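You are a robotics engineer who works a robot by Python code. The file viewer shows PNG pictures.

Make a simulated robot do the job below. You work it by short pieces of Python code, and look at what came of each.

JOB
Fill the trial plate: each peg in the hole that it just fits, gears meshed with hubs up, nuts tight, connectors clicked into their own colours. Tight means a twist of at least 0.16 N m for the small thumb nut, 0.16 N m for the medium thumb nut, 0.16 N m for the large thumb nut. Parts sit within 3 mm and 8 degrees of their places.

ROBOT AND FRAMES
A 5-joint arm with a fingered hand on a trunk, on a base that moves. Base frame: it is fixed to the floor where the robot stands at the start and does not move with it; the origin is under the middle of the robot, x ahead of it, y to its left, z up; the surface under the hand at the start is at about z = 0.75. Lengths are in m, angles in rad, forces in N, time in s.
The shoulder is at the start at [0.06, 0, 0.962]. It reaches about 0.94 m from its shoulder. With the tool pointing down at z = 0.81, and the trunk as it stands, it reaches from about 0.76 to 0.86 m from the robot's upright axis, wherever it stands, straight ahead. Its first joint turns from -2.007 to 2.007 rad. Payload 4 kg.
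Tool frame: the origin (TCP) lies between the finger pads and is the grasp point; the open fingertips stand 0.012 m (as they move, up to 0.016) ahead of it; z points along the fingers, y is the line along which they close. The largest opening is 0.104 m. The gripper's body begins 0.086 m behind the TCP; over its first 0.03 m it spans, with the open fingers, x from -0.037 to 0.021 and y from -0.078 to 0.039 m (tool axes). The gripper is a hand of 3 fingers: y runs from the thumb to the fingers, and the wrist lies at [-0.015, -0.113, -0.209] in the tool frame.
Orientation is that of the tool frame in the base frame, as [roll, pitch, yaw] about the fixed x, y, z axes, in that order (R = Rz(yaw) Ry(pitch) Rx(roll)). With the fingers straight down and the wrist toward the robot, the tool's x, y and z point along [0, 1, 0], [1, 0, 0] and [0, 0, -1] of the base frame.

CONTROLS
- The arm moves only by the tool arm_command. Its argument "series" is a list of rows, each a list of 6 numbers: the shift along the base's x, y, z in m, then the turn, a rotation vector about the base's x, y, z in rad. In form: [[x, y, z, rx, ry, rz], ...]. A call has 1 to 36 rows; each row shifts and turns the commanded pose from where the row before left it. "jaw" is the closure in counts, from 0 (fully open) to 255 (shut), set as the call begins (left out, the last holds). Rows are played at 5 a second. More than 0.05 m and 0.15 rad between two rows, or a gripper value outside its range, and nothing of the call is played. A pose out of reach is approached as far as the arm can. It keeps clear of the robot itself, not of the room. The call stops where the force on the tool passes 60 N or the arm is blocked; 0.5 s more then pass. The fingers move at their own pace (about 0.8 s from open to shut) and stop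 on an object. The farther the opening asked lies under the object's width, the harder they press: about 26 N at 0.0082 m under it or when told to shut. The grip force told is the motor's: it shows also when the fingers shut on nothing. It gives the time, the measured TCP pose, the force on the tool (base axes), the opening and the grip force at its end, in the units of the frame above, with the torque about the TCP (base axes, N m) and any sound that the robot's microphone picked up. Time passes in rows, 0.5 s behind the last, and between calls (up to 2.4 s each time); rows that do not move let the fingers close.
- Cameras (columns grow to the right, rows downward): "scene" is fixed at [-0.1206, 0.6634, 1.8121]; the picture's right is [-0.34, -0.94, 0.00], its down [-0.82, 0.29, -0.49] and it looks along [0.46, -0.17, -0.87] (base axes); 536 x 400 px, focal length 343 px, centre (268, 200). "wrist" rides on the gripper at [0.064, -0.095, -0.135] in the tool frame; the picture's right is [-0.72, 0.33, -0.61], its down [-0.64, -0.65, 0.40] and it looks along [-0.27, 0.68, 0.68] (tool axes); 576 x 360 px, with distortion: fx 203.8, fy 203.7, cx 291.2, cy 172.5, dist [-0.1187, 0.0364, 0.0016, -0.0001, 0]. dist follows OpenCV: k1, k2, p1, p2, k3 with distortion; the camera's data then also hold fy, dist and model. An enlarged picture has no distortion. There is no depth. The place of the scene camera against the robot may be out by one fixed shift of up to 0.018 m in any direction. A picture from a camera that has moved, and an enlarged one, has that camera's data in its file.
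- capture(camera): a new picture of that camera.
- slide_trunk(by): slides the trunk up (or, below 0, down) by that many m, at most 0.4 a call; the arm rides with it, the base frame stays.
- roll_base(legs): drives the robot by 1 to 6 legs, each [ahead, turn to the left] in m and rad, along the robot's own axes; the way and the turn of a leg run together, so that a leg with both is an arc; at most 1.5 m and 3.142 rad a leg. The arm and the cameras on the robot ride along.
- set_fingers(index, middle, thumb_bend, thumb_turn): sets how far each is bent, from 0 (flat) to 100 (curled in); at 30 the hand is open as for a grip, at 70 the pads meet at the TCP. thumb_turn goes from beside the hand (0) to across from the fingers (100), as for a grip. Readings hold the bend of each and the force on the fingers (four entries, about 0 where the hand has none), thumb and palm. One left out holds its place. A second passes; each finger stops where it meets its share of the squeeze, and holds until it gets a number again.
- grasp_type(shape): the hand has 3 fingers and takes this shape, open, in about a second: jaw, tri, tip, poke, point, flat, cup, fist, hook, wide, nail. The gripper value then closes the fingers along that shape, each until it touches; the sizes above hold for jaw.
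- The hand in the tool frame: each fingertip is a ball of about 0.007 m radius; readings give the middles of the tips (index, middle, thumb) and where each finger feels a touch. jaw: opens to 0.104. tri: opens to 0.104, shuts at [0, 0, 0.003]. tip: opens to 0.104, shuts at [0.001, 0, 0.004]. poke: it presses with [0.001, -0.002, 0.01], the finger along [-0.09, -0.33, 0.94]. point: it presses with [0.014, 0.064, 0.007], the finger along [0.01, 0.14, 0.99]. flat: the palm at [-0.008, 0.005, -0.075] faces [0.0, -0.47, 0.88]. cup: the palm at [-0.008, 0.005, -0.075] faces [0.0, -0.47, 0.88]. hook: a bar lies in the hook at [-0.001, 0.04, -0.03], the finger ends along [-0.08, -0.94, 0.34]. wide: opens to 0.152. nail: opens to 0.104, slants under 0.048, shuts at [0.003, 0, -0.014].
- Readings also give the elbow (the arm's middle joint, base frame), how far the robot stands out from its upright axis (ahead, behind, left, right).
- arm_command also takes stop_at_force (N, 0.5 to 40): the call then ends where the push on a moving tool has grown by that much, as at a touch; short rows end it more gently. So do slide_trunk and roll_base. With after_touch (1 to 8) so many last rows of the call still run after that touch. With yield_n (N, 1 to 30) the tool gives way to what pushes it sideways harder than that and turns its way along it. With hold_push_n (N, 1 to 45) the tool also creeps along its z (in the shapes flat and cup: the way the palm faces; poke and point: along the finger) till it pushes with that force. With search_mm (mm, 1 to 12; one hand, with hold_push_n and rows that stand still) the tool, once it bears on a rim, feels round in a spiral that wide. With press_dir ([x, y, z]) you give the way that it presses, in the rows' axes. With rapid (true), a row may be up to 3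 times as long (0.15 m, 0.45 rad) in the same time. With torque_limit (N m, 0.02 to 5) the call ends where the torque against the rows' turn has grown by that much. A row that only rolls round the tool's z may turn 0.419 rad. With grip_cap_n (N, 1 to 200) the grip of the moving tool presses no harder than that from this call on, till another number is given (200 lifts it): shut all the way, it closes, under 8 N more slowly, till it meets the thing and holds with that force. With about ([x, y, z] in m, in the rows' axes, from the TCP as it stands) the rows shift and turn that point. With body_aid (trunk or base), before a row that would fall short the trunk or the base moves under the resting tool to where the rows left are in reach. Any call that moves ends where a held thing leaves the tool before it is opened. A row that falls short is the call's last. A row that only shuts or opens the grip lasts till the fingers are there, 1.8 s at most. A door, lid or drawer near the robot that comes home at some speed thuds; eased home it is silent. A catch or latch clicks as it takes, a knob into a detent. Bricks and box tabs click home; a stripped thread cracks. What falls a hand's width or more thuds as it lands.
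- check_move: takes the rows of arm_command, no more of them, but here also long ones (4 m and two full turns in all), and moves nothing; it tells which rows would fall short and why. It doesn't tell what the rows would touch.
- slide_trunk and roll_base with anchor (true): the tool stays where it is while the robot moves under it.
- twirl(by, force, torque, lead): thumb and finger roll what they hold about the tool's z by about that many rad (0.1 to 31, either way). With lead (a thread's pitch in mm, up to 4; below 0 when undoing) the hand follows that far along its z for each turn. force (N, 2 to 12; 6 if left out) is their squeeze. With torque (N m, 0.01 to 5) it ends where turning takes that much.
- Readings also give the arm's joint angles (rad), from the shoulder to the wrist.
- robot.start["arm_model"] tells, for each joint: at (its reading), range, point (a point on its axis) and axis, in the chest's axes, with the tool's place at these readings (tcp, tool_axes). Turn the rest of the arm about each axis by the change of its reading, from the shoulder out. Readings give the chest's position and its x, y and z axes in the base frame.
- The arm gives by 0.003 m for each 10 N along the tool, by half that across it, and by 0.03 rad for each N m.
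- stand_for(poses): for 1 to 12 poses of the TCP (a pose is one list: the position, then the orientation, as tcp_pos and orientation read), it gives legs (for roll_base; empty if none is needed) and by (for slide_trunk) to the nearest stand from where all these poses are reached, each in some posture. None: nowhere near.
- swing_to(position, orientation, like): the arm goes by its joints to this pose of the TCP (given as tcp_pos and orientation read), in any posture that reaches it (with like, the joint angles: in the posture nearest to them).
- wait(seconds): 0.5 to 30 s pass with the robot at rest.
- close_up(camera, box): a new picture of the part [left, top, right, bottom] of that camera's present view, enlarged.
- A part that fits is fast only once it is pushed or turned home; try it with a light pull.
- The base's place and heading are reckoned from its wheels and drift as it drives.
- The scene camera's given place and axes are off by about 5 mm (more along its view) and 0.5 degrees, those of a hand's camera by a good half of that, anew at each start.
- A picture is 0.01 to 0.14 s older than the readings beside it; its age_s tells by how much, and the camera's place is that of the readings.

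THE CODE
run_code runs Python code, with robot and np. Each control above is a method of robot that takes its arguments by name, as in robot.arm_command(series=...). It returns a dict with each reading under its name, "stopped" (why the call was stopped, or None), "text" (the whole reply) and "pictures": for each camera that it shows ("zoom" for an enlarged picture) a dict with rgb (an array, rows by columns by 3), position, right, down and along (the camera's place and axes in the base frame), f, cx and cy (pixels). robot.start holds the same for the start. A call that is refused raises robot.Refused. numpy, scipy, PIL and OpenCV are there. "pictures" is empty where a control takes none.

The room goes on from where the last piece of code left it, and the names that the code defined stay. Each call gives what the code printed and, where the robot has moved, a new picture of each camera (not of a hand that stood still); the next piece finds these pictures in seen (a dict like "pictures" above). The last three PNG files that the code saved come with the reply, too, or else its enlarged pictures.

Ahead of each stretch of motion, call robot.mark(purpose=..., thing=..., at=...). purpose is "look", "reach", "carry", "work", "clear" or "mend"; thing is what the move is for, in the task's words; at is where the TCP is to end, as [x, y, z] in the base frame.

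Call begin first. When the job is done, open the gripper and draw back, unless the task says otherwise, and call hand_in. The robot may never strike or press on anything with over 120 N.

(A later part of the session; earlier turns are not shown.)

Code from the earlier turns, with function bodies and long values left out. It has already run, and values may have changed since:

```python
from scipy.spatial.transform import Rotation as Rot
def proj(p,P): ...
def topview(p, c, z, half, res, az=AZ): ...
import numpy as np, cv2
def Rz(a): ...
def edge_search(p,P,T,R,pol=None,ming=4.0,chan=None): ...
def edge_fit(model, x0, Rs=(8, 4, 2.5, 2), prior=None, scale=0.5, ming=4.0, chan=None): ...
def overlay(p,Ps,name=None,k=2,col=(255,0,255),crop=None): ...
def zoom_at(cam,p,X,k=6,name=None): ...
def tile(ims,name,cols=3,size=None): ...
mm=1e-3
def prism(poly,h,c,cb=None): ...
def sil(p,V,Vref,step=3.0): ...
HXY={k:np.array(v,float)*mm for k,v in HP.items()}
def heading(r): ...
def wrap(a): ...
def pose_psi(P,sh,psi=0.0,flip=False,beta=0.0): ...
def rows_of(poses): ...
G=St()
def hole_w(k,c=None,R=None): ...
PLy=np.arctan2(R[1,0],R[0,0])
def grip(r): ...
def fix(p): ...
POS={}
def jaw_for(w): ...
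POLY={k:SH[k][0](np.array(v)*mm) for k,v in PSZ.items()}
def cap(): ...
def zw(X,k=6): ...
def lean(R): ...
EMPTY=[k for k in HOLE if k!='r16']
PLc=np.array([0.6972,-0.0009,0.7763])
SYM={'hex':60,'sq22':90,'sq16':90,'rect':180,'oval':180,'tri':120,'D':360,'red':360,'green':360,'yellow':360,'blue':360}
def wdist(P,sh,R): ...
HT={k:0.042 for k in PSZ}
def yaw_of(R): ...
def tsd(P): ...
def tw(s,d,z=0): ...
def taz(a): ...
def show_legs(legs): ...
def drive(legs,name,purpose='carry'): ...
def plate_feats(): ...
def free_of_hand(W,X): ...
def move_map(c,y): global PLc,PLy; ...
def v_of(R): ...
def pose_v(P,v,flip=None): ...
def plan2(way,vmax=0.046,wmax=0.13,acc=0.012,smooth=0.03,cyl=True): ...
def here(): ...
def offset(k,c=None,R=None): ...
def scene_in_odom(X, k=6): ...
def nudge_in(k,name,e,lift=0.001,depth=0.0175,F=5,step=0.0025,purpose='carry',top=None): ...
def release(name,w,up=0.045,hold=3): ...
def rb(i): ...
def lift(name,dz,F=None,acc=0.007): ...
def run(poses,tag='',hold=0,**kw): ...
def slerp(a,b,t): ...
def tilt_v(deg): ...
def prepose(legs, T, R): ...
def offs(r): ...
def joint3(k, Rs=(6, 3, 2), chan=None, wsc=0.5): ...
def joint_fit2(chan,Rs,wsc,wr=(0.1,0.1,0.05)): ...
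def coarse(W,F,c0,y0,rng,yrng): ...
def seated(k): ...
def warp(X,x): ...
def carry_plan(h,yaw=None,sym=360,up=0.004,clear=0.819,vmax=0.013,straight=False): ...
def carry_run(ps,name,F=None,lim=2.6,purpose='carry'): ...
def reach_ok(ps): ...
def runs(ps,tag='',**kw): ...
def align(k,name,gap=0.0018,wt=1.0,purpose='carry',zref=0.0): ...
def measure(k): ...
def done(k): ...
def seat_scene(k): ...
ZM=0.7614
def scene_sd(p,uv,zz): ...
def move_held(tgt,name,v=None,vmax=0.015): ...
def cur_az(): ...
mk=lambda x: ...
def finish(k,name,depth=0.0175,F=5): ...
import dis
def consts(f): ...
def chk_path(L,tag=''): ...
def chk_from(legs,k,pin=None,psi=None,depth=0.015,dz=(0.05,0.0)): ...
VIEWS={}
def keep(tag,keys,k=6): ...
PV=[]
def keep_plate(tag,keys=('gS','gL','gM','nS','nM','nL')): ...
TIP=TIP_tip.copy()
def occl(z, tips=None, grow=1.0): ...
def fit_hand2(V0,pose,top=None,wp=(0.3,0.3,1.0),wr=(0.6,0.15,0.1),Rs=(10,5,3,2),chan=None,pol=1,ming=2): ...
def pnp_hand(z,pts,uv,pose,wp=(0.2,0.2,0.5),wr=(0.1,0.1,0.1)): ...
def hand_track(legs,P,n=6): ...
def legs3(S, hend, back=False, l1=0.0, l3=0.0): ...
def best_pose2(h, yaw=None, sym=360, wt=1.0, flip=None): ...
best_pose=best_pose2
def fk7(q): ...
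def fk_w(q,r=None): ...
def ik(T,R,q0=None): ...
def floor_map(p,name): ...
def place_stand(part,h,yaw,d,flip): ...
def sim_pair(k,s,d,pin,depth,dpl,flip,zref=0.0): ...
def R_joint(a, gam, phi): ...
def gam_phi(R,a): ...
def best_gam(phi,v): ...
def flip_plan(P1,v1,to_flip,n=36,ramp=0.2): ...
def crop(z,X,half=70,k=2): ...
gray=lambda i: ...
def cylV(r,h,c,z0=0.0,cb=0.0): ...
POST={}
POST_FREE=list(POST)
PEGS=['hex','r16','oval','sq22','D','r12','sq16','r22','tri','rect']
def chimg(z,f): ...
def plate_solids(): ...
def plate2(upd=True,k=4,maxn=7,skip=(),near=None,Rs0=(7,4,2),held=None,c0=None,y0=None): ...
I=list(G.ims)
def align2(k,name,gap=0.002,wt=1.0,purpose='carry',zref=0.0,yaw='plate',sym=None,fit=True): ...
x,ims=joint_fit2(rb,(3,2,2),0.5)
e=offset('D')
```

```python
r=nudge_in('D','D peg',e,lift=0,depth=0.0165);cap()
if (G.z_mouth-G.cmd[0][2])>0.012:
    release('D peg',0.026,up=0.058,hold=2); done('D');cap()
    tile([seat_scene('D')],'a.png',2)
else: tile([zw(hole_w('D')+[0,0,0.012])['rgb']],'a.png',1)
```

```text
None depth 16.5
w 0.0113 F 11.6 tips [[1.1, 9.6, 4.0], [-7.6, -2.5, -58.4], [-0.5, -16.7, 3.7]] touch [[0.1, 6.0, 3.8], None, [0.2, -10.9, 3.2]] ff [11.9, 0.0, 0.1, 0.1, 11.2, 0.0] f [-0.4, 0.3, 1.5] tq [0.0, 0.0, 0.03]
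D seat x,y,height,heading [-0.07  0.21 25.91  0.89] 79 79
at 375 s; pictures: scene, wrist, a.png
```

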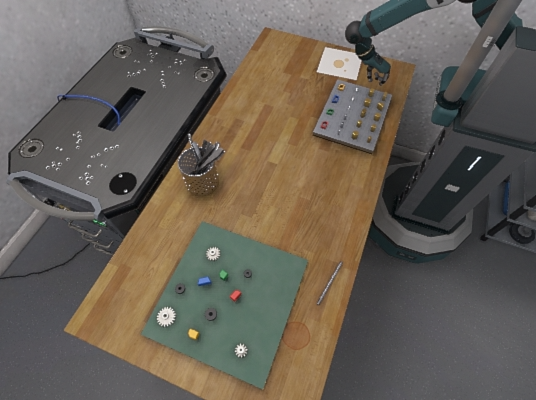

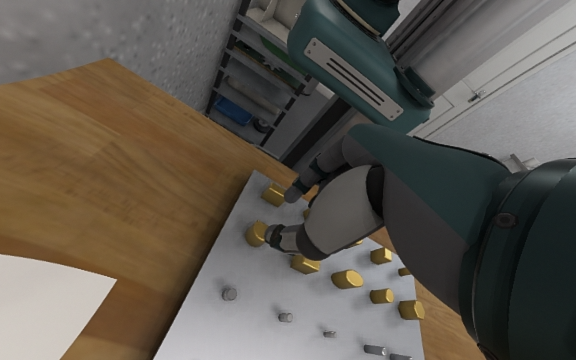

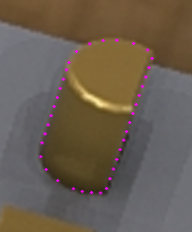

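```python
print({k:[v['tag'] for v in L] for k,L in VIEWS.items()})
def gear_poly(N,rt,rr,rp,wt,wp_,wr_):
    # tooth half widths wt (tip), wp_ (pitch), wr_ (root); tooth 0 along +x
    P=[]
    for i in range(N):
        Q=Rz(2*np.pi*i/N)[:2,:2]
        P+=[Q@np.array(p) for p in((rr,-wr_),(rp,-wp_),(rt,-wt),(rt,wt),(rp,wp_),(rr,wr_))]
    return np.array(P)
ims=[]
for q in('gM','gS','gL'):
    for v in VIEWS[q][:3]:
        im=topview(v['z'],v['pos'][0],v['zm']+0.010,0.032,0.00016,az=np.pi/2).copy();cv2.putText(im,q+' '+v['tag'],(5,15),0,0.5,(255,0,0),1);cv2.drawMarker(im,(200,200),(255,0,0));ims.append(im)
tile(ims,'a.png',3)
```

```text
{'red': ['hexhover', 'sqhover'], 'yellow': ['hexhover', 'sqhover', 'left'], 'gS': ['hexhover', 'trihover', 'sqhover'], 'nL': ['hexhover', 'sqhover'], 'gL': ['hexhover', 'sqhover', 'left'], 'D': ['hexhover'], 'blue': ['trihover', 'sqhover', 'Dhover'], 'green': ['trihover', 'sqhover', 'Dhover'], 'gM': ['trihover', 'sqhover', 'Dhover'], 'nS': ['trihover', 'sqhover', 'Dhover'], 'nM': ['sqhover']}
at 375 s; pictures: a.png
```

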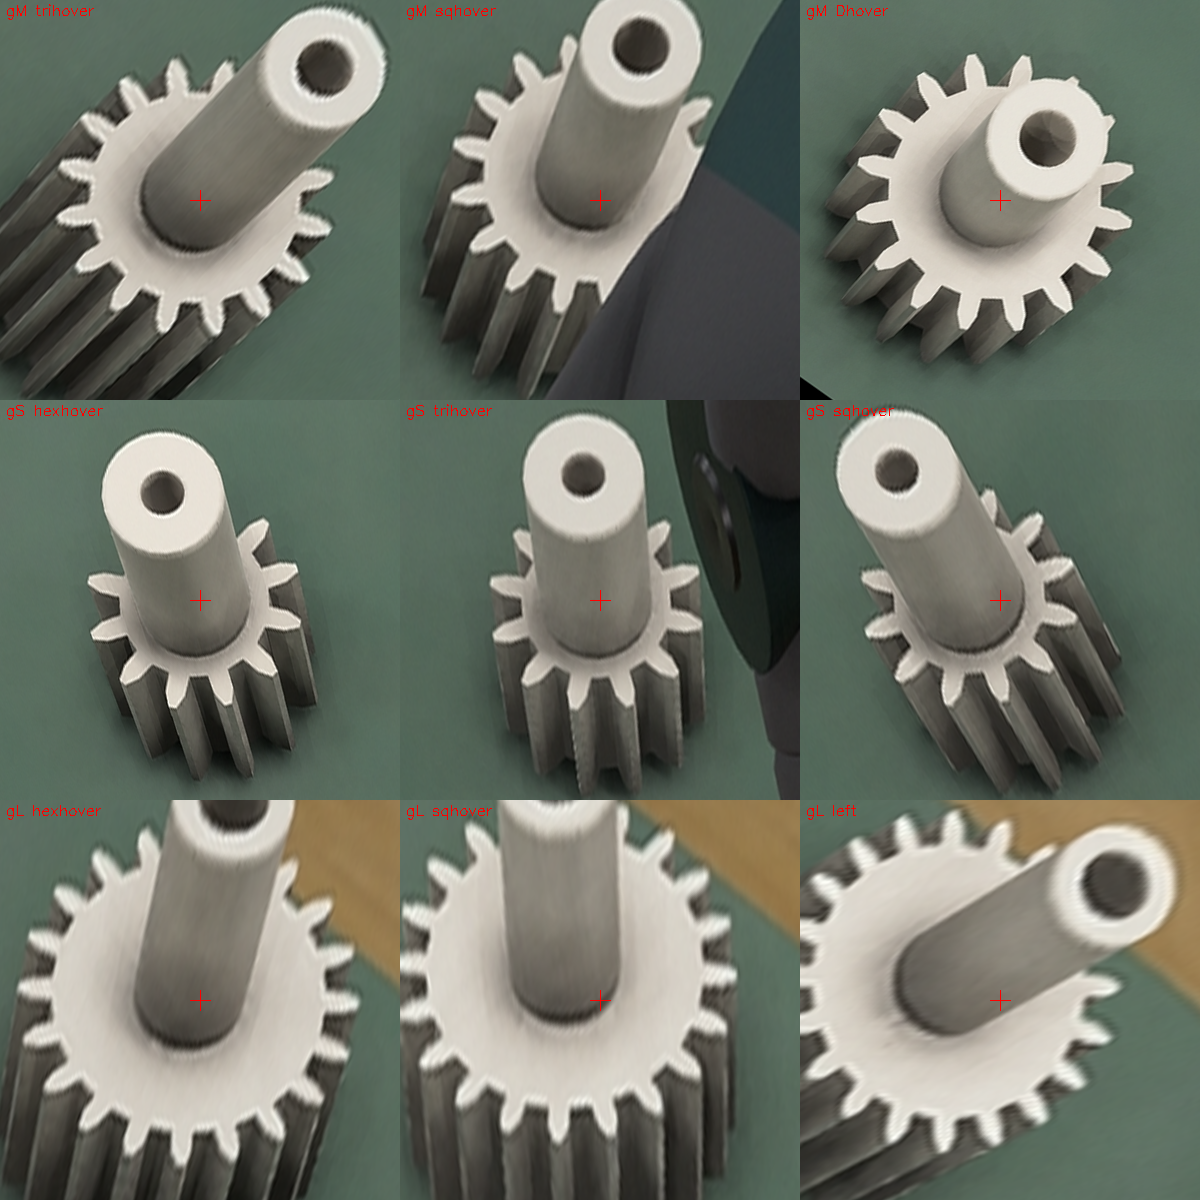

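```python
from scipy.spatial import ConvexHull
NT={'gS':12,'gM':16,'gL':20}
rg=lambda i:(i[...,0]-i[...,1])*2.0
def inside_hull(u,hv,m=0.6):
    eq=ConvexHull(hv).equations;return (u@eq[:,:2].T+eq[:,2]).max(1)<-m
def circ3(r,z,n=48):
    a=np.arange(n)*2*np.pi/n;return np.c_[r*np.cos(a),r*np.sin(a),np.full(n,z)],np.c_[-np.sin(a),np.cos(a),np.zeros(n)]
def gear_geo(k,g):
    # g: t,H,rh,rb,dt,dr,wt,wp,wr (mm)
    t,H,rh,rbo,dt,dr,wt,wp_,wr_=np.asarray(g)*mm;N=NT[k];rp=N*1.25*mm
    poly=gear_poly(N,rp+dt,rp-dr,rp,wt,wp_,wr_)
    hub=cylV(rh,H,0.0007,z0=t);teeth=[np.vstack([np.c_[poly[6*i:6*i+6],np.full(6,z)] for z in(0,t)]) for i in range(N)]
    disc=np.vstack([np.c_[poly[j::6],np.full(N,z)] for z in(0,t) for j in(0,5)])
    A=poly;B=np.roll(poly,-1,0);fr=np.array([0.3,0.7]);P=(A[:,None]+(B-A)[:,None]*fr[None,:,None]).reshape(-1,2);T=np.repeat((B-A)/np.linalg.norm(B-A,axis=1)[:,None],2,0)
    return dict(hub=hub,teeth=teeth,disc=disc,top=(np.c_[P,np.full(len(P),t)],np.c_[T,np.zeros(len(T))]),bot=(np.c_[P,np.zeros(len(P))],np.c_[T,np.zeros(len(T))]),bore=circ3(rbo,H,24),rim=circ3(rh-0.0004,H-0.0002,40))
def gear_items(z,geo,c,R,gref,cref,Rref,mask=None,bottom=True,cache=None,step=4):
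    W=lambda P:c+P@R.T;Wr=lambda P:cref+P@Rref.T;cache={} if cache is None else cache
    if 'top' not in cache:
        hv=proj(z,Wr(gref['hub']));free=(lambda P:np.ones(len(P),bool)) if mask is None else mask
        cache['top']=~inside_hull(proj(z,Wr(gref['top'][0])),hv,-2)&free(Wr(gref['top'][0]))
        u=proj(z,Wr(gref['bot'][0]));ok=free(Wr(gref['bot'][0]))
        for S in gref['teeth']+[gref['disc'],gref['hub']]: ok&=~inside_hull(u,proj(z,Wr(S)),0.05)
        cache['bot']=ok;cache['hub']=free(sil(z,Wr(gref['hub']),Wr(gref['hub']),step)[0]);cache['bore']=free(Wr(gref['bore'][0]));cache['rim']=free(Wr(gref['rim'][0]));cache['zr']=chimg(z,rg)
    P,T=sil(z,W(geo['hub']),Wr(gref['hub']),step);o=cache
    L=[(z,W(geo['top'][0][o['top']]),geo['top'][1][o['top']]@R.T,-1),(z,P[o['hub']],T[o['hub']],None),(z,W(geo['bore'][0][o['bore']]),geo['bore'][1][o['bore']]@R.T,1),(z,W(geo['rim'][0][o['rim']]),geo['rim'][1][o['rim']]@R.T,-1)]
    if bottom: L.append((o['zr'],W(geo['bot'][0][o['bot']]),geo['bot'][1][o['bot']]@R.T,-1))
    return [q for q in L if len(q[1])>0]
def gear_phase(z,k,c,R,t=0.010,rng=0.004,mask=None):
    # centre and phase by the contrast of tooth tops against gaps
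    N=NT[k];rp=N*1.25*mm;g=gray(z['rgb'].astype(np.float32));best=None;a=np.arange(N*8)*2*np.pi/(N*8)
    for dx in np.arange(-rng,rng+1e-6,0.0006):
        for dy in np.arange(-rng,rng+1e-6,0.0006):
            tot=0
            for rr in(rp-0.0012,rp+0.0003,rp+0.0015):
                P=c+np.c_[dx+rr*np.cos(a),dy+rr*np.sin(a),np.full(len(a),t)]@R.T;u=proj(z,P).astype(np.float32)
                v=cv2.remap(g,u[None,:,0],u[None,:,1],cv2.INTER_LINEAR)[0];tot=tot+(v*np.exp(1j*N*a)).sum()
            if best is None or abs(tot)>best[0]: best=(abs(tot),dx,dy,np.angle(tot)/N)
    return best
GEAR={'gS':np.array([10,22,9,3.3,2.2,2.8,0.6,1.3,1.4]),'gM':np.array([10,22,9,4.3,2.2,2.8,0.6,1.3,1.4]),'gL':np.array([10,22,9,5.3,2.2,2.8,0.6,1.3,1.4])}
ims=[]
for k,tags in(('gM',('Dhover','trihover')),('gS',('hexhover','trihover')),('gL',('hexhover',))):
    L=[v for v in VIEWS[k] if v['tag'] in tags];x0=list(GEAR[k]);C=[]
    for v in L:
        c=np.r_[v['pos'][0],v['zm']];b=gear_phase(v['z'],k,c,np.eye(3));C.append(c);x0+=[b[1]/mm,b[2]/mm,np.degrees(b[3])]
    x0=np.array(x0);caches={}
    def mod(x,ref):
        geo=gear_geo(k,x[:9]);gr=gear_geo(k,ref[:9]);out=[]
        for i,v in enumerate(L):
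            f=lambda y:(C[i]+np.r_[y[9+3*i:11+3*i]*mm,0],Rz(np.radians(y[11+3*i])))
            out+=gear_items(v['z'],geo,*f(x),gr,*f(ref),cache=caches.setdefault((i,ref.tobytes()),{}))
        return out
    x,inf=edge_fit(mod,x0,Rs=(8,5,3,2,2),prior=lambda y:(y-x0)*0.3,ming=2)
    print(k,x.round(2),inf['inl'],inf['of'],round(inf['med'],2));m=mod(x,x)
    for i,v in enumerate(L): 
        o=dict(v['z']);o['rgb']=v['z']['rgb'];ims.append(overlay(o,[q[1] for q in m if q[0]['cx']==o['cx'] and np.allclose(q[0]['along'],o['along'])],k=2,crop=20))
    GEAR[k+'fit']=x
tile(ims,'a.png',3)
```

```text
gM [10.02 22.13  9.43  4.24  2.37  3.02  0.65  1.61  1.68 -0.43  0.58  8.77 -0.86  1.03  9.62] 605 683 0.15
gS [ 10.    22.17   9.39   3.21   2.31   3.06   0.65   1.61   1.67  -0.78  -0.21 -11.7   -0.47  -0.42 -11.72] 465 539 0.16
gL [ 9.99 22.13  9.36  5.11  2.31  3.06  0.72  1.59  1.7  -1.51  0.98 -2.76] 359 376 0.11
at 375 s; pictures: a.png
```

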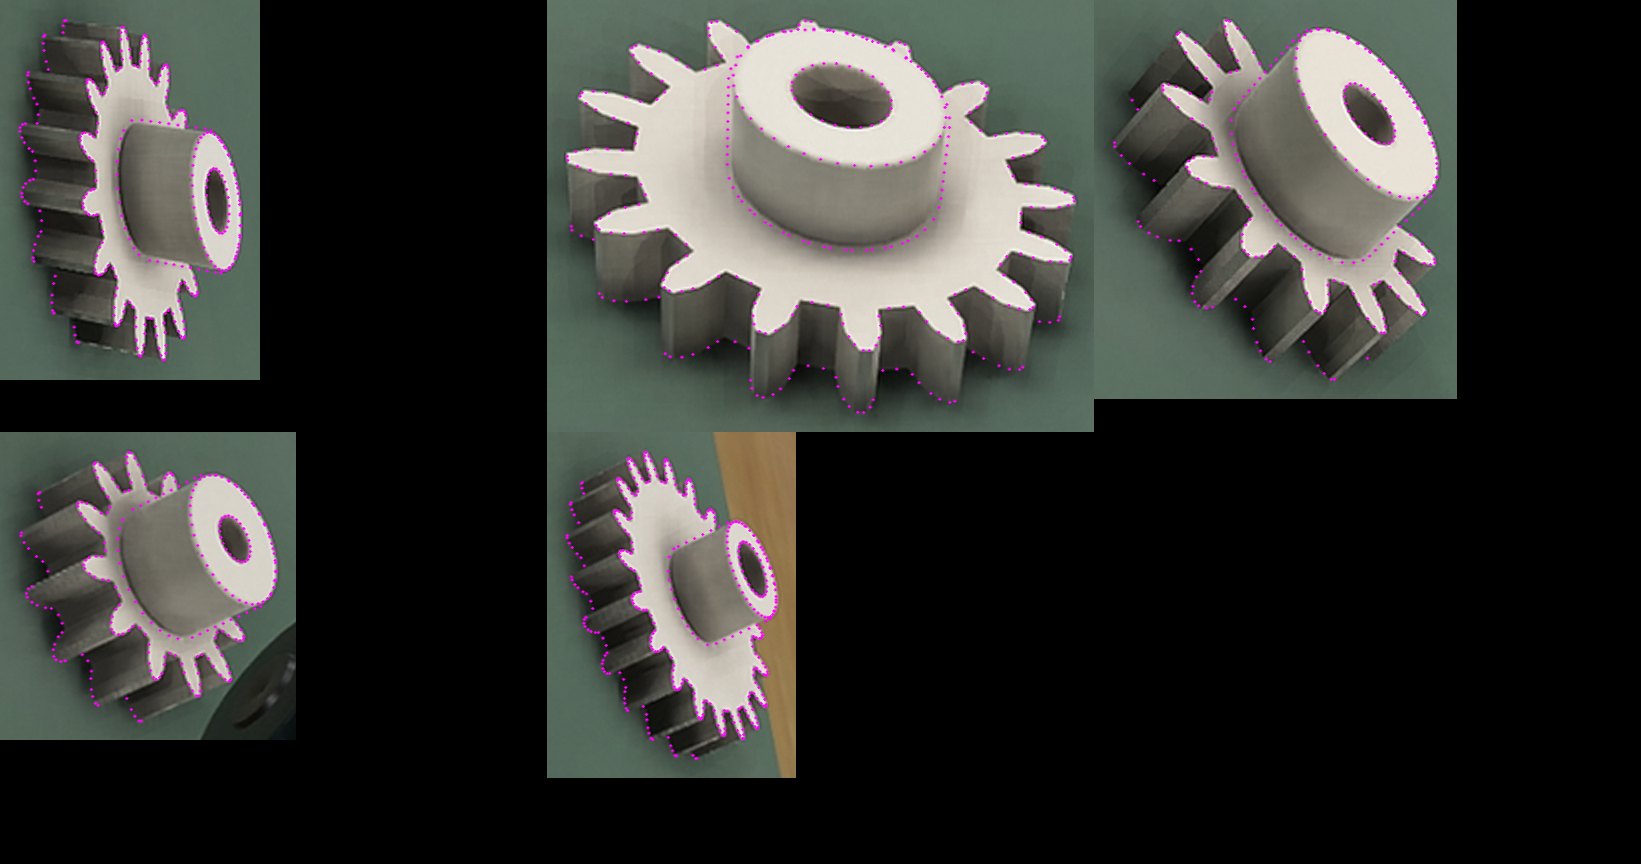

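```python
for k,bo in(('gS',3.22),('gM',4.24),('gL',5.22)):
    x=GEAR[k+'fit'];GEAR[k]=np.array([10,22.05,9.0,bo,2.33,3.05,0.65,1.6,1.68]);v=[v for v in VIEWS[k] if v['tag']==('Dhover' if k=='gM' else 'hexhover')][0]
    i=[w['tag'] for w in VIEWS[k] if w['tag'] in(('Dhover','trihover') if k=='gM' else ('hexhover','trihover'))].index(v['tag'])
    dy=POS[k][1]-v['pos'][1];POS[k]=[POS[k][0]+(Rz(dy)@np.r_[x[9+3*i:11+3*i]*mm,0])[:2],np.radians(x[11+3*i])+dy];HT[k]=0.022;SYM[k]=360/NT[k]
def gear_geo(k,g):
    t,H,rh,rbo,dt,dr,wt,wp_,wr_=np.asarray(g)*mm;N=NT[k];rp=N*1.25*mm
    poly=gear_poly(N,rp+dt,rp-dr,rp,wt,wp_,wr_)
    hub=cylV(rh,H,0.0003,z0=t);teeth=[np.vstack([np.c_[poly[6*i:6*i+6],np.full(6,z)] for z in(0,t)]) for i in range(N)]
    disc=np.vstack([np.c_[poly[j::6],np.full(N,z)] for z in(0,t) for j in(0,5)])
    A=poly;B=np.roll(poly,-1,0);fr=np.array([0.3,0.7]);P=(A[:,None]+(B-A)[:,None]*fr[None,:,None]).reshape(-1,2);T=np.repeat((B-A)/np.linalg.norm(B-A,axis=1)[:,None],2,0)
    return dict(hub=hub,teeth=teeth,disc=disc,top=(np.c_[P,np.full(len(P),t)],np.c_[T,np.zeros(len(T))]),bot=(np.c_[P,np.zeros(len(P))],np.c_[T,np.zeros(len(T))]),bore=circ3(rbo,H,24),rim=circ3(rh-0.00003,H-0.0002,40))
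GEO={k:gear_geo(k,GEAR[k]) for k in NT}
def gear_fit(k,c0,R0,w=(0.1,0.1,0.3,3,3,0.05),Rs=(8,5,3,2),search=0.004,scene=False,bottom=True,kz=None,phase=True):
    # pose of a gear (foot centre c, axes R) in the base frame from the hand camera (and the scene camera)
    Wf=fix(G.W);mid=c0+R0@[0,0,0.01];dist=np.linalg.norm(mid-Wf['position']);kz=kz or float(np.clip(dist*1.35/(NT[k]*2.5*mm+0.012),3.5,6))
    z=zw(mid,kz);mask=lambda P:free_of_hand2(Wf,P)
    if phase:
        b=gear_phase(z,k,c0,R0,rng=search);c0=c0+R0@np.array([b[1],b[2],0]);R0=R0@Rz(b[3])
    zs=[(z,mask)]+([(scene_in_odom(mid),None)] if scene else []);caches={};piv=np.array([0,0,0.01])
    def ps(x): R=Rot.from_rotvec(np.radians(x[3:6])).as_matrix()@R0;return c0+R0@piv+x[:3]*mm-R@piv,R
    def mod(x,ref):
        out=[]
        for i,(zz,mk_) in enumerate(zs): out+=gear_items(zz,GEO[k],*ps(x),GEO[k],*ps(ref),mask=mk_,bottom=bottom and i==0,cache=caches.setdefault((i,ref.tobytes()),{}),step=4 if i==0 else 1.5)
        return out
    x,inf=edge_fit(mod,np.zeros(6),Rs=Rs,prior=lambda y:y*np.array(w),ming=2);c,R=ps(x);m=mod(x,x)
    print(k,'fit',x.round(2),inf['inl'],inf['of'],round(inf['med'],2),'sd',inf['sd'].round(2),'lean',lean(R),'z',round(c[2],4))
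    G.ims=[overlay(zz,[q[1] for q in m if np.allclose(q[0]['position'],zz['position'])],k=1 if i==0 else 3,**({} if i==0 else dict(crop=30))) for i,(zz,_) in enumerate(zs)];return c,R
def free_of_hand2(W,P,grow=0.001):
    # not hidden by the finger spheres at their measured places
    t=np.array(G.r['fingertips']);cam=np.asarray(W['position']);S=[]
    for d,r_ in(((0,0,0),8.2),((0,-2,-7),9.5),((0,-4,-13),11.5),((0,-7,-21),11.5),((0,-10,-30),13),((0,-14,-45),16),((0,-18,-60),20)): S.append((t[2]+G.R@np.array(d)*mm,r_*mm))
    for f in(0,1):
        if f==1 and G.r.get('shape') in('tip','nail'): continue
        for d,r_ in(((0,0,0),7.3),((0,4,-5),8),((0,9,-10),9),((0,15,-20),9),((0,20,-30),9)): S.append((t[f]+G.R@np.array(d)*mm,r_*mm))
    D=P-cam;L=np.linalg.norm(D,axis=1);D=D/L[:,None];ok=np.ones(len(P),bool)
    for c,r_ in S:
        s=D@(c-cam);ok&=~((np.linalg.norm((c-cam)-s[:,None]*D,axis=1)<r_+grow)&(s<L+r_*0.3))
    u=proj(W,P);ok&=(u[:,0]>2)&(u[:,0]<574)&(u[:,1]>2)&(u[:,1]<358)
    body=np.array([[300,235],[310,200],[345,172],[372,165],[345,140],[352,125],[400,125],[576,160],[576,360],[470,360],[385,228],[325,261]],np.float32)
    return ok&np.array([cv2.pointPolygonTest(body,(float(a),float(b)),False)<0 for a,b in u])
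print(G.r['shape'],np.array(G.r['fingertips']).round(3))
S=tw(-0.025,0.118,G.sh[2])
for k in('gL','gM','gS','nS','nM','nL'):
    P=np.r_[POS[k][0],ZM+0.02];a,R=pose_psi(P,S,0.0);P2=hole_w(k)+[0,0,0.02];a2,R2=pose_psi(P2,S,0.0)
    print(k,tsd(P)[0].round(3),'pick a %.0f wrist %.3f'%(taz(a),wdist(P,S,R)),'place a %.0f wrist %.3f'%(taz(a2),wdist(P2,S,R2)))
legs=legs3(S,-35,back=True,l1=0.08,l3=0.04);show_legs(legs)
```

```text
tip [[ 0.001  0.021  0.004]
 [-0.009 -0.004 -0.047]
 [ 0.    -0.021  0.003]]
gL [-0.47   0.756] pick a 34 wrist 0.667 place a -51 wrist 0.472
gM [-0.244  0.719] pick a 19 wrist 0.529 place a -54 wrist 0.507
gS [-0.468  0.516] pick a 47 wrist 0.485 place a -49 wrist 0.442
nS [-0.259  0.59 ] pick a 25 wrist 0.417 place a -57 wrist 0.556
nM [-0.381  0.761] pick a 28 wrist 0.624 place a -59 wrist 0.603
nL [-0.413  0.64 ] pick a 35 wrist 0.539 place a -62 wrist 0.655
legs [[-0.08, -0.194], [-0.552, 0.0], [-0.04, 1.105]] axis s -0.06 0.59 d 0.0 0.08 end [-0.059  0.069] heading -35.0
 hand [[0.64, 0.43], [0.64, 0.42], [0.37, 0.46], [0.09, 0.5], [-0.16, 0.5], [-0.38, 0.36]]
at 375 s; pictures: none, as the robot has not moved
```

```python
def free_of_hand2(W,P,grow=0.001):
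    t=np.array(G.r['fingertips']);cam=np.asarray(W['position']);S=[]
    for d,r_ in(((0,0,0),8.2),((0,-2,-7),9.5),((0,-4,-13),11.5),((0,-7,-21),11.5),((0,-10,-30),13),((0,-14,-45),16),((0,-18,-60),20)): S.append((G.T+G.R@(t[2]+np.array(d)*mm),r_*mm))
    for f in(0,1):
        if f==1 and G.r.get('shape') in('tip','nail'): continue
        for d,r_ in(((0,0,0),7.3),((0,4,-5),8),((0,9,-10),9),((0,15,-20),9),((0,20,-30),9)): S.append((G.T+G.R@(t[f]+np.array(d)*mm),r_*mm))
    D=P-cam;L=np.linalg.norm(D,axis=1);D=D/L[:,None];ok=np.ones(len(P),bool)
    for c,r_ in S:
        s=D@(c-cam);ok&=~((np.linalg.norm((c-cam)-s[:,None]*D,axis=1)<r_+grow)&(s<L+r_*0.3))
    u=proj(W,P);ok&=(u[:,0]>2)&(u[:,0]<574)&(u[:,1]>2)&(u[:,1]<358)
    body=np.array([[300,235],[310,200],[345,172],[372,165],[345,140],[352,125],[400,125],[576,160],[576,360],[470,360],[385,228],[325,261]],np.float32)
    return ok&np.array([cv2.pointPolygonTest(body,(float(a),float(b)),False)<0 for a,b in u])
legs=legs3(S,-52,back=True,l1=0.08,l3=0.04)
drive(legs,'large gear','reach');print(tsd(G.sh),taz(heading(G.r)))
gp=np.r_[POS['gL'][0],ZM+0.022+0.03];a,R=pose_psi(gp,G.sh,0.0);T=gp-R@TIP;G.psi=0.0;G.beta=0.0
ps=flip_plan(T+[0,0,0.0],v_of(R),False,n=36,ramp=0.08)
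# keep high until the roll is nearly done
u=np.arange(1,37)/36;zz=G.cmd[0][2]+(0.85-G.cmd[0][2])*np.minimum(1,u*4);zz=zz+(T[2]-zz)*np.clip((u-0.75)/0.25,0,1)**1.3
ps=[(np.r_[P[:2],z_],R_) for (P,R_),z_ in zip(ps,zz)]
rows=np.array(rows_of([G.cmd]+ps));print(np.linalg.norm(rows[:,3:],axis=1).max())
print(robot.check_move(series=rows.tolist())['text'][:200])
```

```text
legs [[-0.08, -0.203], [-0.563, 0.0], [-0.04, 0.817]] axis s -0.07 0.59 d 0.0 0.09 end [-0.072  0.081] heading -52.0
 hand [[0.64, 0.43], [0.64, 0.42], [0.37, 0.46], [0.09, 0.51], [-0.11, 0.52], [-0.29, 0.45]]
drove None t 6.1 landed off [-7.8 -1. ] 0.64 [-0.006, 0.094, -0.039] [-0.0043, 0.0941, 1.0428]
[[-0.0307  0.1127]] -51.35750015736222
J7 -167 -> 0, lean -39 -> 37 end check 0.0
max row 0.0107 0.118 wrist [np.float64(0.554), np.float64(0.599), np.float64(0.629), np.float64(0.63), np.float64(0.614), np.float64(0.613), np.float64(0.637), np.float64(0.668)] tilt [9, 22, 32, 37, 34, 24, 11, 0]
0.11778050692842337
every row is in reach
fingertips at the last pose, as now bent (base frame): [[0.143, 0.889, 0.814], [0.149, 0.863, 0.865], [0.138, 0.848, 0.815]]
at 381 s; pictures: scene, wrist
```

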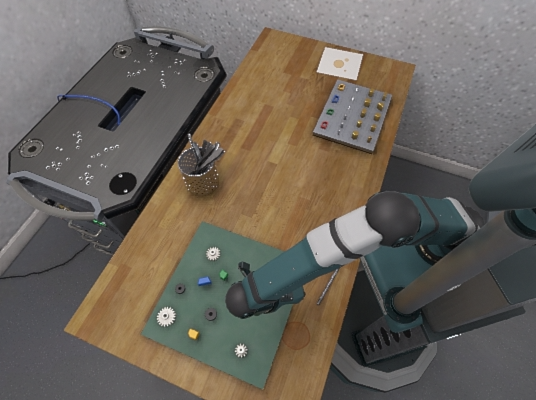

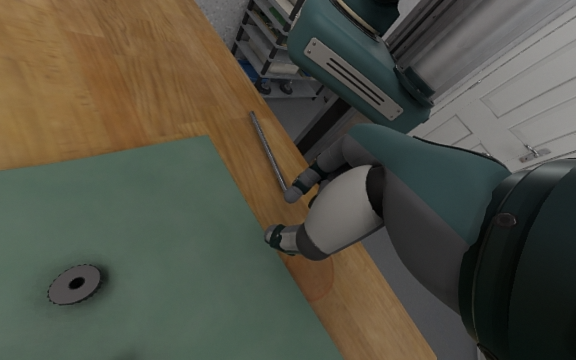

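```python
n=30;ps=flip_plan(T,v_of(R),False,n=n,ramp=0.08)
u=np.arange(1,n+1)/n;zz=G.cmd[0][2]+(0.85-G.cmd[0][2])*np.minimum(1,u*4);zz=zz+(T[2]-zz)*np.clip((u-0.72)/0.28,0,1)**1.2
ps=[(np.r_[P[:2],z_],R_) for (P,R_),z_ in zip(ps,zz)]
robot.mark(purpose='reach',thing='large gear',at=T.tolist())
r=run(ps,'unflip',jaw=jaw_for(0.03));G.flip=False;print(r['stopped'],np.degrees(r['joint angles']).round(1));cap()
c,Rg=gear_fit('gL',np.r_[POS['gL'][0],ZM],Rz(POS['gL'][1]),search=0.009)
print((c[:2]-POS['gL'][0])/mm,np.degrees(yaw_of(Rg)-POS['gL'][1]))
G.zm=c[2];KK=keep('gLhover',['yellow','nM','nL','blue'])
tile(G.ims+KK,'a.png',3)
```

```text
J7 -167 -> 0, lean -39 -> 37 end check 0.0
max row 0.0128 0.141 wrist [np.float64(0.555), np.float64(0.608), np.float64(0.633), np.float64(0.62), np.float64(0.611), np.float64(0.639)] tilt [9, 25, 36, 36, 26, 10]
None [-84.6  67.9   0.   45.6   0.   29.7  -0.1]
gL fit [ 0.17 -0.02  0.79 -0.03 -0.03  0.04] 368 381 0.1 sd [0.06 0.08 0.17 0.12 0.13 0.06] lean [-0.  0.] z 0.7622
[-6.9709  1.9884] 0.3909375045981678
at 387 s; pictures: scene, wrist, a.png
```

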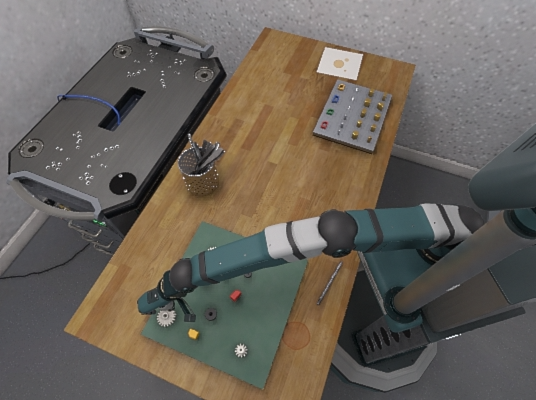

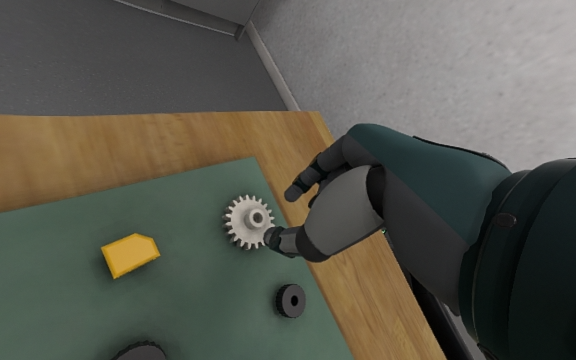

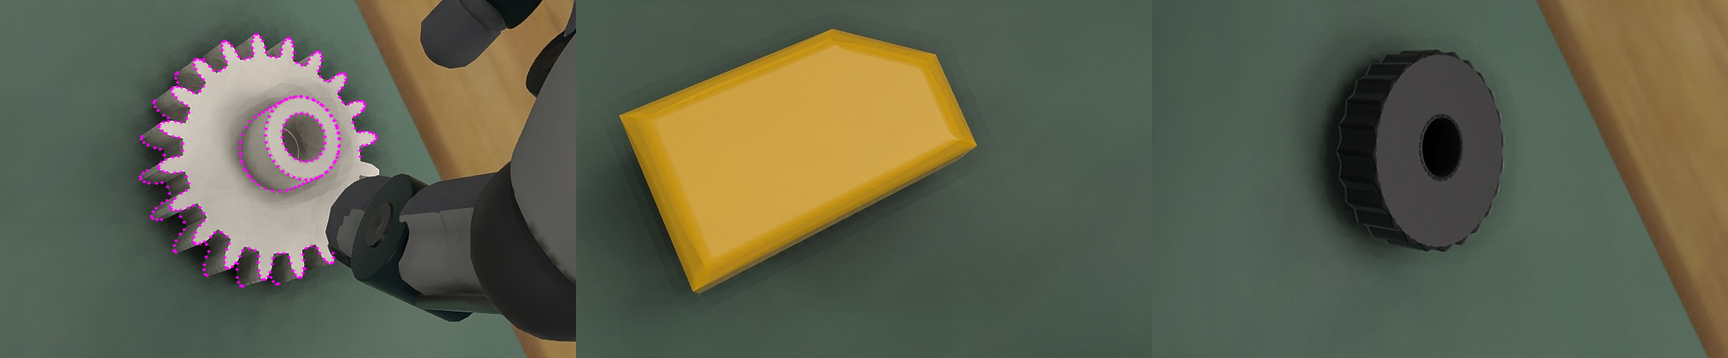

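```python
def shift_map(k,c,dy=0.0):
    p=np.r_[POS[k][0],0];cn=np.r_[c[:2],0]+Rz(dy)@(PLc-p);cn[2]=PLc[2];move_map(cn,PLy+dy)
shift_map('gL',c,np.radians(0.45));print((c[:2]-POS['gL'][0])/mm)
def down_to(gp,name,tip=None,stop=None,vfin=None):
    tip=TIP if tip is None else tip;p0,v0=here();T=gp
    for _ in range(3): R=pose_v(T,v0);T=gp-R@tip
    T=T-(G.T-G.cmd[0]);way=[(p0,v0),(np.r_[T[:2],T[2]+max(0.012,0.6*(p0[2]-T[2]))],v0),(T,v0)]
    robot.mark(purpose='reach',thing=name,at=T.tolist());print('move',((T-p0)/mm).round(1))
    r=runs(plan2(way,smooth=0.008,acc=0.006),'down');return r
def gear_hand(upd=True,**kw):
    o,Rp=G.part;kw.setdefault('w',(0.1,0.1,0.2,0.15,0.15,0.05));kw.setdefault('search',0.002)
    c,R=gear_fit(G.k,G.T+G.R@o,G.R@Rp,**kw);pp=(G.R.T@(c-G.T),G.R.T@R)
    print('  o',(pp[0]/mm).round(2),'hub at tips',((pp[0]+pp[1]@[0,0,0.019])/mm).round(2))
    if upd: G.part=pp
    return pp
TIPG=np.array([0.0005,-0.002,0.0035])
down_to(c+[0,0,0.022-0.0033],'large gear',TIPG)
r=run([],'close',hold=3,jaw=255,grip_cap_n=7);grip(r);cap()
G.k='gL';G.V0=np.vstack([GEO['gL']['hub']]+GEO['gL']['teeth']);G.part=(G.R.T@(c-G.T),G.R.T@Rg)
gear_hand();I=list(G.ims)
tile(I,'a.png',3)
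```

```text
[-0.  0.]
move [ -7.5   1.9 -34.4]
w 0.0163 F 2.8 tips [[1.1, 12.8, 2.7], [-9.3, -3.6, -53.3], [0.3, -16.8, 2.4]] touch [[1.5, 8.2, 4.5], None, [1.2, -11.1, 2.5]] ff [6.5, 0.0, 0.0, 0.0, 5.7, 0.0] f [0.06, 0.21, 2.19] tq [0.02, 0.01, 0.02]
gL fit [ 0.28  0.46 -0.45 -0.01 -0.15  0.1 ] 227 247 0.1 sd [0.09 0.11 0.19 0.19 0.21 0.11] lean [-0.2  0. ] z 0.7617
  o [ 1.15 -2.18 21.84] hub at tips [ 1.15 -2.25  2.84]
at 390 s; pictures: scene, wrist, a.png
```

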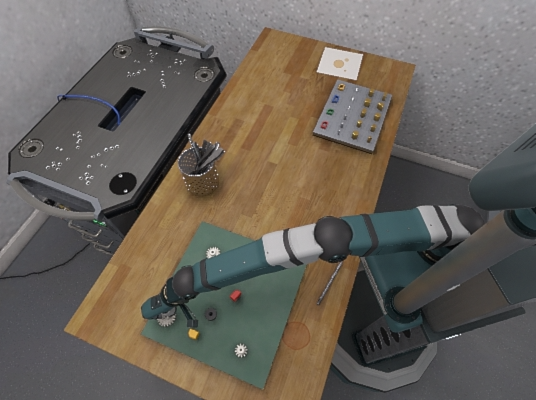

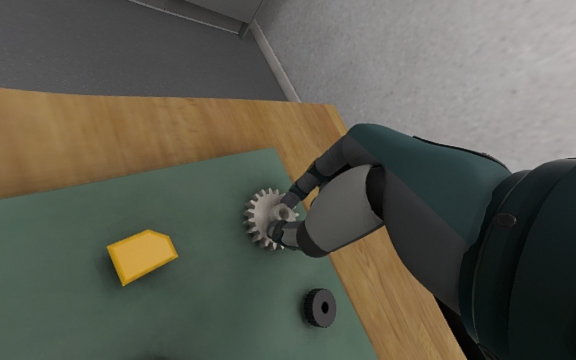

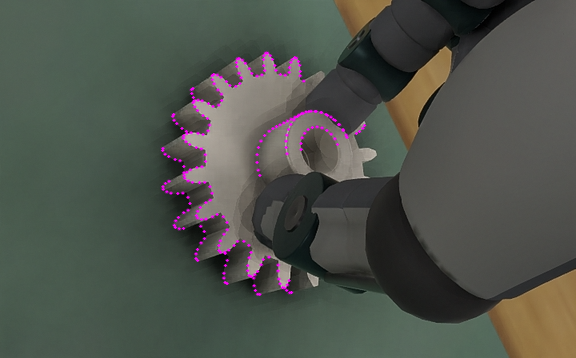

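```python
lift('large gear',0.046,F=8);print(offs(G.r))
gear_hand();tile(G.ims,'a.png',3)
```

```text
w 0.0169 F 4.1 tips [[1.1, 11.9, 4.1], [-9.0, -2.2, -54.1], [0.4, -17.4, 2.0]] touch [[-0.4, 6.4, 3.9], None, [1.6, -11.3, 1.8]] ff [2.5, 0.1, 0.1, 0.0, 2.6, 0.0] f [0.2, 0.1, 0.0] tq [0.01, -0.05, 0.01]
[[-1.5, -5.5, -0.2], [1.2, 6.1, -0.2]]
gL fit [-0.04  0.84 -0.18 -0.69 -0.2   1.2 ] 226 247 0.1 sd [0.08 0.11 0.19 0.19 0.21 0.12] lean [-0.3  0.8] z 0.8078
  o [ 0.77 -2.23 22.02] hub at tips [ 0.86 -2.07  3.02]
at 392 s; pictures: scene, wrist, a.png
```

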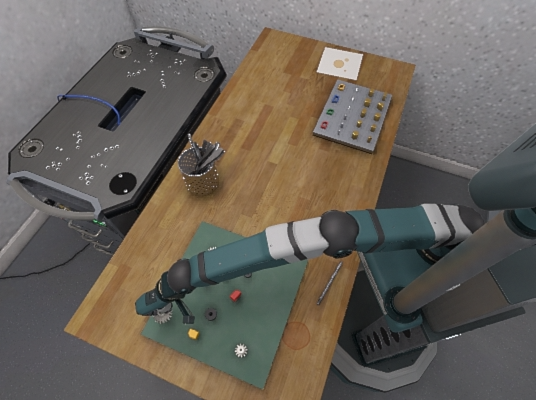

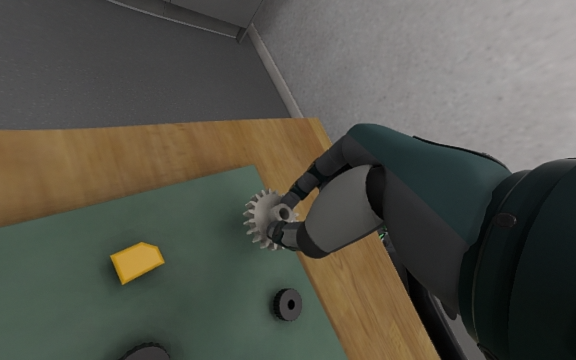

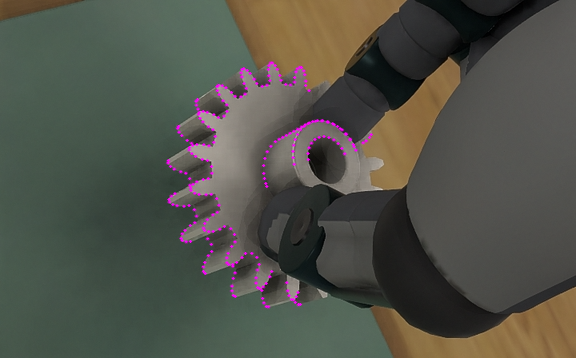

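```python
def post_top(k,c=None,R=None): return hole_w(k,c,R)+[0,0,POST[k][3]]
def carry_run2(ps,name,F=None,lim=3.0,purpose='carry',check=None):
    robot.mark(purpose=purpose,thing=name,at=ps[-1][0].tolist())
    n=int(np.ceil(len(ps)/36));m=int(np.ceil(len(ps)/n));print(len(ps),'rows')
    for i in range(n):
        r=runs(ps[i*m:(i+1)*m],'carry',**({} if F is None else dict(jaw=255,grip_cap_n=F)));o_=offs(r);print(o_,r['finger forces'][0],r['grasp_force']);cap()
        if i<n-1:
            G.ims2.append(zw(G.T+G.R@[0,0,0.008])['rgb']);G.rest=ps[(i+1)*m:]
            if len(o_)<2: raise RuntimeError('no touch')
            side=np.cross([0,1.,0],v_of(G.R));sl=[np.dot(q,side) for q in o_]
            if abs(np.mean(sl))>lim: raise RuntimeError('creep %s'%sl)
            if check is not None: check()
    return r
G.ims2=[];ps=carry_plan(post_top('gL'),None,360,up=0.007,clear=0.811,vmax=0.0135,straight=True)
print(np.array([tsd(P)[0] for P,_ in ps[::12]]).round(2).tolist())
def chk_gear():
    o0=G.part[0].copy();gear_hand(bottom=False)
    if abs(G.part[0][2]-o0[2])>0.0012: raise RuntimeError('sliding')
carry_run2(ps,'large gear',check=chk_gear)
plate2(held=G.V0,skip=('gL',));I=list(G.ims);gear_hand(scene=True,bottom=False)
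tile(I[:4]+G.ims,'a.png',3)
```

```text
heading error 0.0 -> 0.0, tilt 0.0
[[-0.47, 0.76], [-0.32, 0.72], [-0.17, 0.68], [-0.01, 0.63], [0.14, 0.59], [0.29, 0.54], [0.42, 0.49]]
73 rows
[[-0.1, -5.5, 0.0], [-0.4, 6.8, 1.0]] 2.7 3.9
gL fit [ 0.15  0.33 -0.06 -0.52 -0.17  0.47] 173 188 0.09 sd [0.18 0.13 0.28 0.21 0.27 0.12] lean [-0.1  0.9] z 0.812
  o [ 0.9  -2.15 22.07] hub at tips [ 1.13 -1.87  3.07]
[[-0.3, -5.4, -0.5], [0.3, 6.1, 0.3]] 2.2 3.2
gL fit [ 0.86  0.37 -0.4   1.26 -1.51  1.7 ] 173 189 0.1 sd [0.26 0.04 0.32 0.25 0.29 0.15] lean [-1.3 -0.5] z 0.813
  o [ 1.05 -1.69 22.46] hub at tips [ 1.12 -2.05  3.47]
[[1.3, -5.2, 0.3], [0.8, 5.8, 0.4]] 3.0 4.3
plate2 shift [-0.69  1.48  1.13] tilt [ 0.03 -0.05] yaw 0.03 1843 2252 0.3 sd [0.02 0.02 0.02]
gL fit [-0.04 -0.47 -0.07 -0.16  0.95 -0.42] 425 545 0.19 sd [0.16 0.09 0.22 0.23 0.21 0.13] lean [-0.6  0.2] z 0.809
  o [ 1.38 -1.57 22.53] hub at tips [ 1.52 -1.62  3.53]
at 408 s; pictures: scene, wrist, a.png
```

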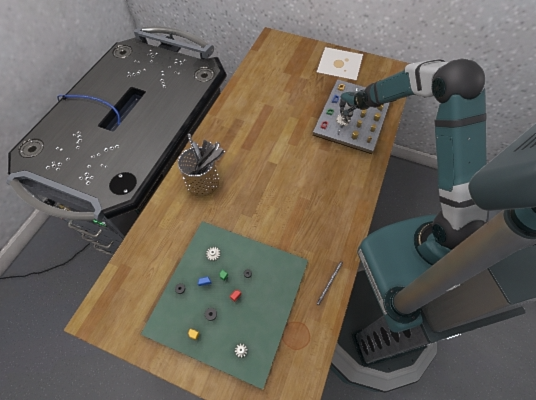

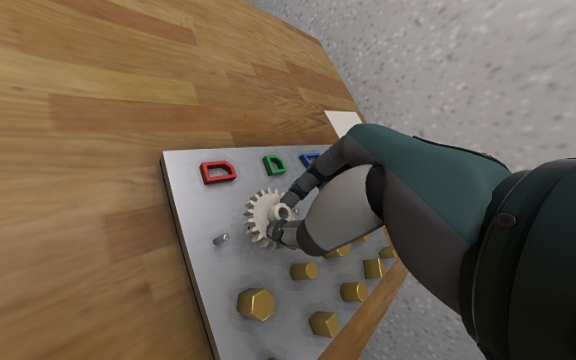

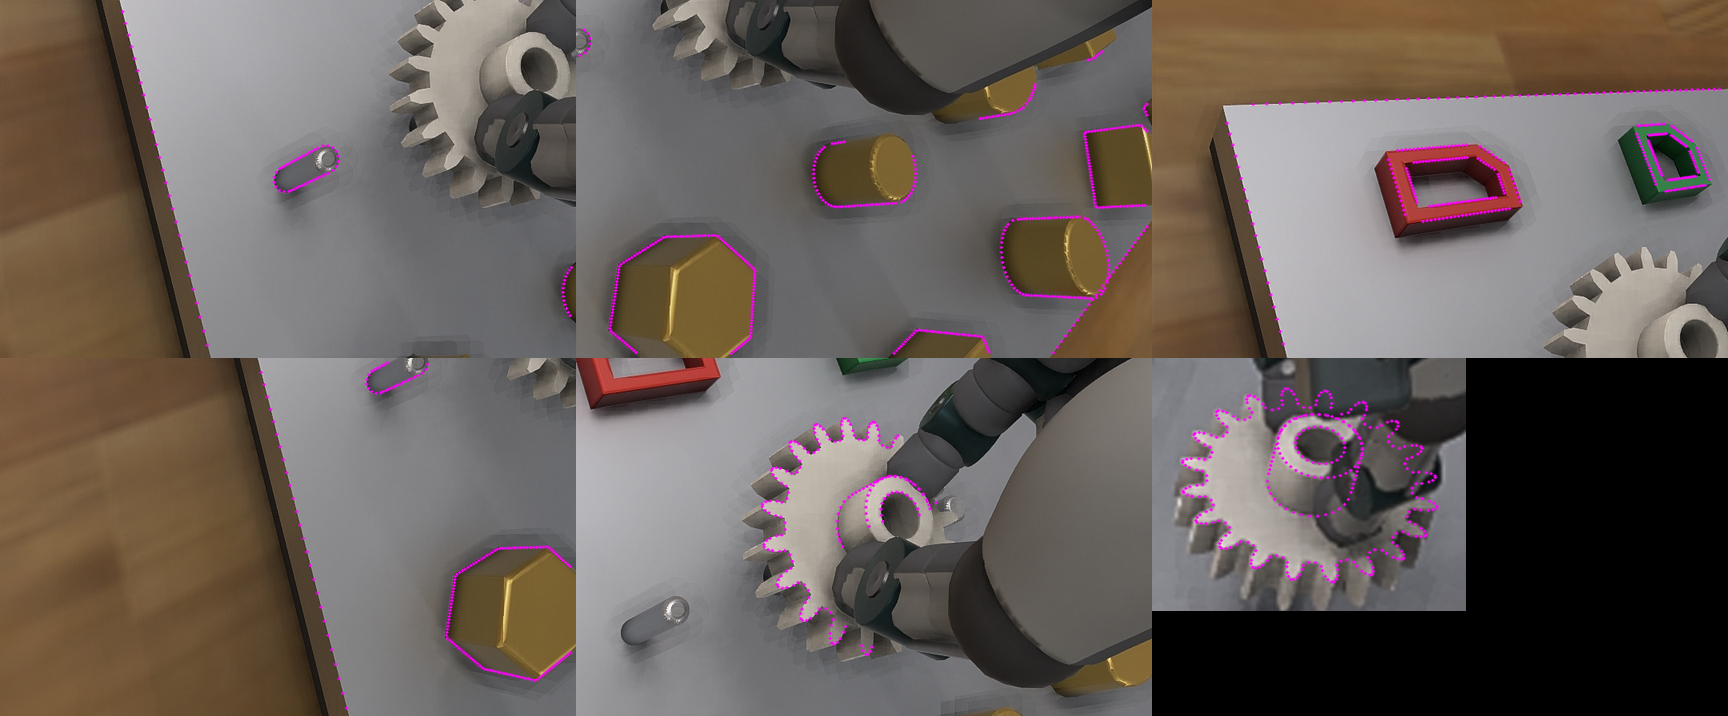

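```python
e=offset('gL')
def slide_on(k,name,e,z_end,F=3,step=0.003,z_align=None,purpose='carry'):
    # e: foot minus place; centre while coming down to z_align over the plate, then straight down to z_end
    p0,v=here();G.z_mouth=p0[2]-e[2];d=np.r_[-e[:2],0];za=min(e[2],POST[k][3]+0.003) if z_align is None else z_align
    n0=int(max(2,np.ceil(max(np.linalg.norm(d)/0.002,(e[2]-za)/0.003))))
    pts=[p0+d*min(1,t*1.3)+np.array([0,0,(za-e[2])*t]) for t in np.arange(1,n0+1)/n0]
    n=int(np.ceil((za-z_end)/step));pts+=[pts[-1]+np.array([0,0,(z_end-za)*t]) for t in np.arange(1,n+1)/n]
    robot.mark(purpose=purpose,thing=name,at=pts[-1].tolist())
    r=run([(P,pose_v(P,v)) for P in pts],'on '+name,stop_at_force=F)
    print(r['stopped'] and r['stopped'][:60],'foot height',round((G.cmd[0][2]-G.z_mouth)/mm,1));grip(r);cap();return r
r=slide_on('gL','large gear',e,-0.0003)
plate2(held=G.V0,skip=('gL',));gear_hand(scene=True,bottom=False,search=0.003);offset('gL');tile(G.ims,'a.png',3)
```

```text
bottom-hole [ 1.31  0.37 33.04] in plate axes [ 0.78  1.16 33.04] heading -8.8 lean [-0.6 -0.1]
None foot height -0.3
w 0.0152 F 3.8 tips [[1.1, 11.9, 4.1], [-9.0, -2.2, -54.1], [1.0, -16.8, 3.2]] touch [[1.8, 6.7, 4.7], None, [1.3, -10.1, 2.5]] ff [3.2, 0.0, 0.1, 0.0, 2.7, 0.0] f [-0.2, 1.2, 0.0] tq [-0.03, 0.0, 0.0]
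plate2 shift [ 0.09 -1.61 -0.77] tilt [-0.01 -0.12] yaw -0.09 1363 1817 0.28 sd [0.02 0.02 0.03]
gL fit [ 0.5  -0.46 -0.47  0.03  0.14  0.27] 398 538 0.26 sd [0.19 0.11 0.26 0.24 0.22 0.13] lean [-0.5  0.3] z 0.774
  o [ 1.54 -1.16 23.01] hub at tips [ 1.67 -1.16  4.01]
bottom-hole [ 0.34 -0.7   0.11] in plate axes [ 0.71 -0.31  0.11] heading 8.9 lean [-0.5 -0.1]
at 410 s; pictures: scene, wrist, a.png
```

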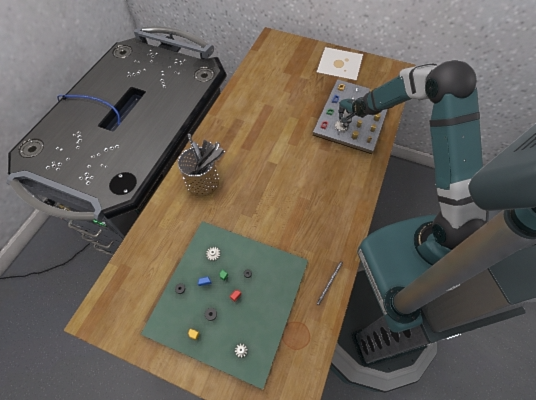

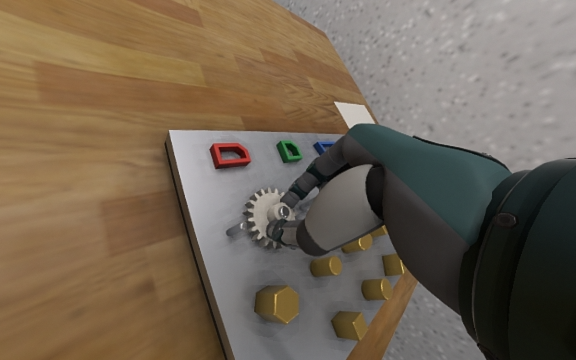

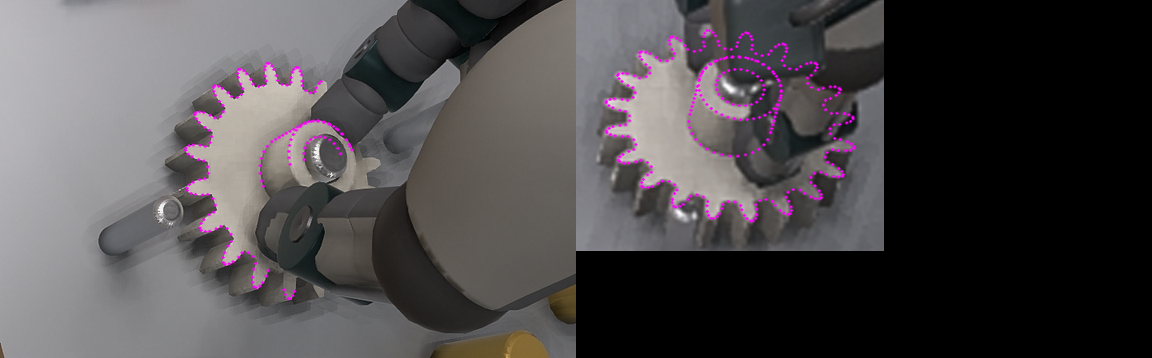

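```python
def phase_pl(R): return np.degrees(wrap(yaw_of(R)-yaw_of(G.pl[1])))
PHL=phase_pl(G.R@G.part[1]);print('gL',PHL%18)
def mesh_err(k,ph,phl=None):
    # how far gear k (heading ph in plate axes, deg) must still turn to sit in the middle of the large gear's gaps
    phl=PHL if phl is None else phl;return -(((20*phl+NT[k]*ph-180)+180)%360-180)/NT[k]
for k in('gM','gS'):
    for psi in(-20,0,20):
        P=np.r_[POS[k][0],ZM+0.019];a,R=pose_psi(P,G.sh,np.radians(psi));a2,R2=pose_psi(hole_w(k)+[0,0,0.019],G.sh,np.radians(psi))
        ph=phase_pl(R2@R.T@Rz(POS[k][1]));print(k,psi,'phase',round(ph%(360/NT[k]),1),'must turn',round(mesh_err(k,ph),1))
```

```text
gL 8.901082848649907
gM -20 phase 1.5 must turn -1.4
gM 0 phase 1.5 must turn -1.4
gM 20 phase 1.6 must turn -1.5
gS -20 phase 25.6 must turn 4.6
gS 0 phase 25.7 must turn 4.5
gS 20 phase 25.8 must turn 4.4
at 410 s; pictures: none, as the robot has not moved
```

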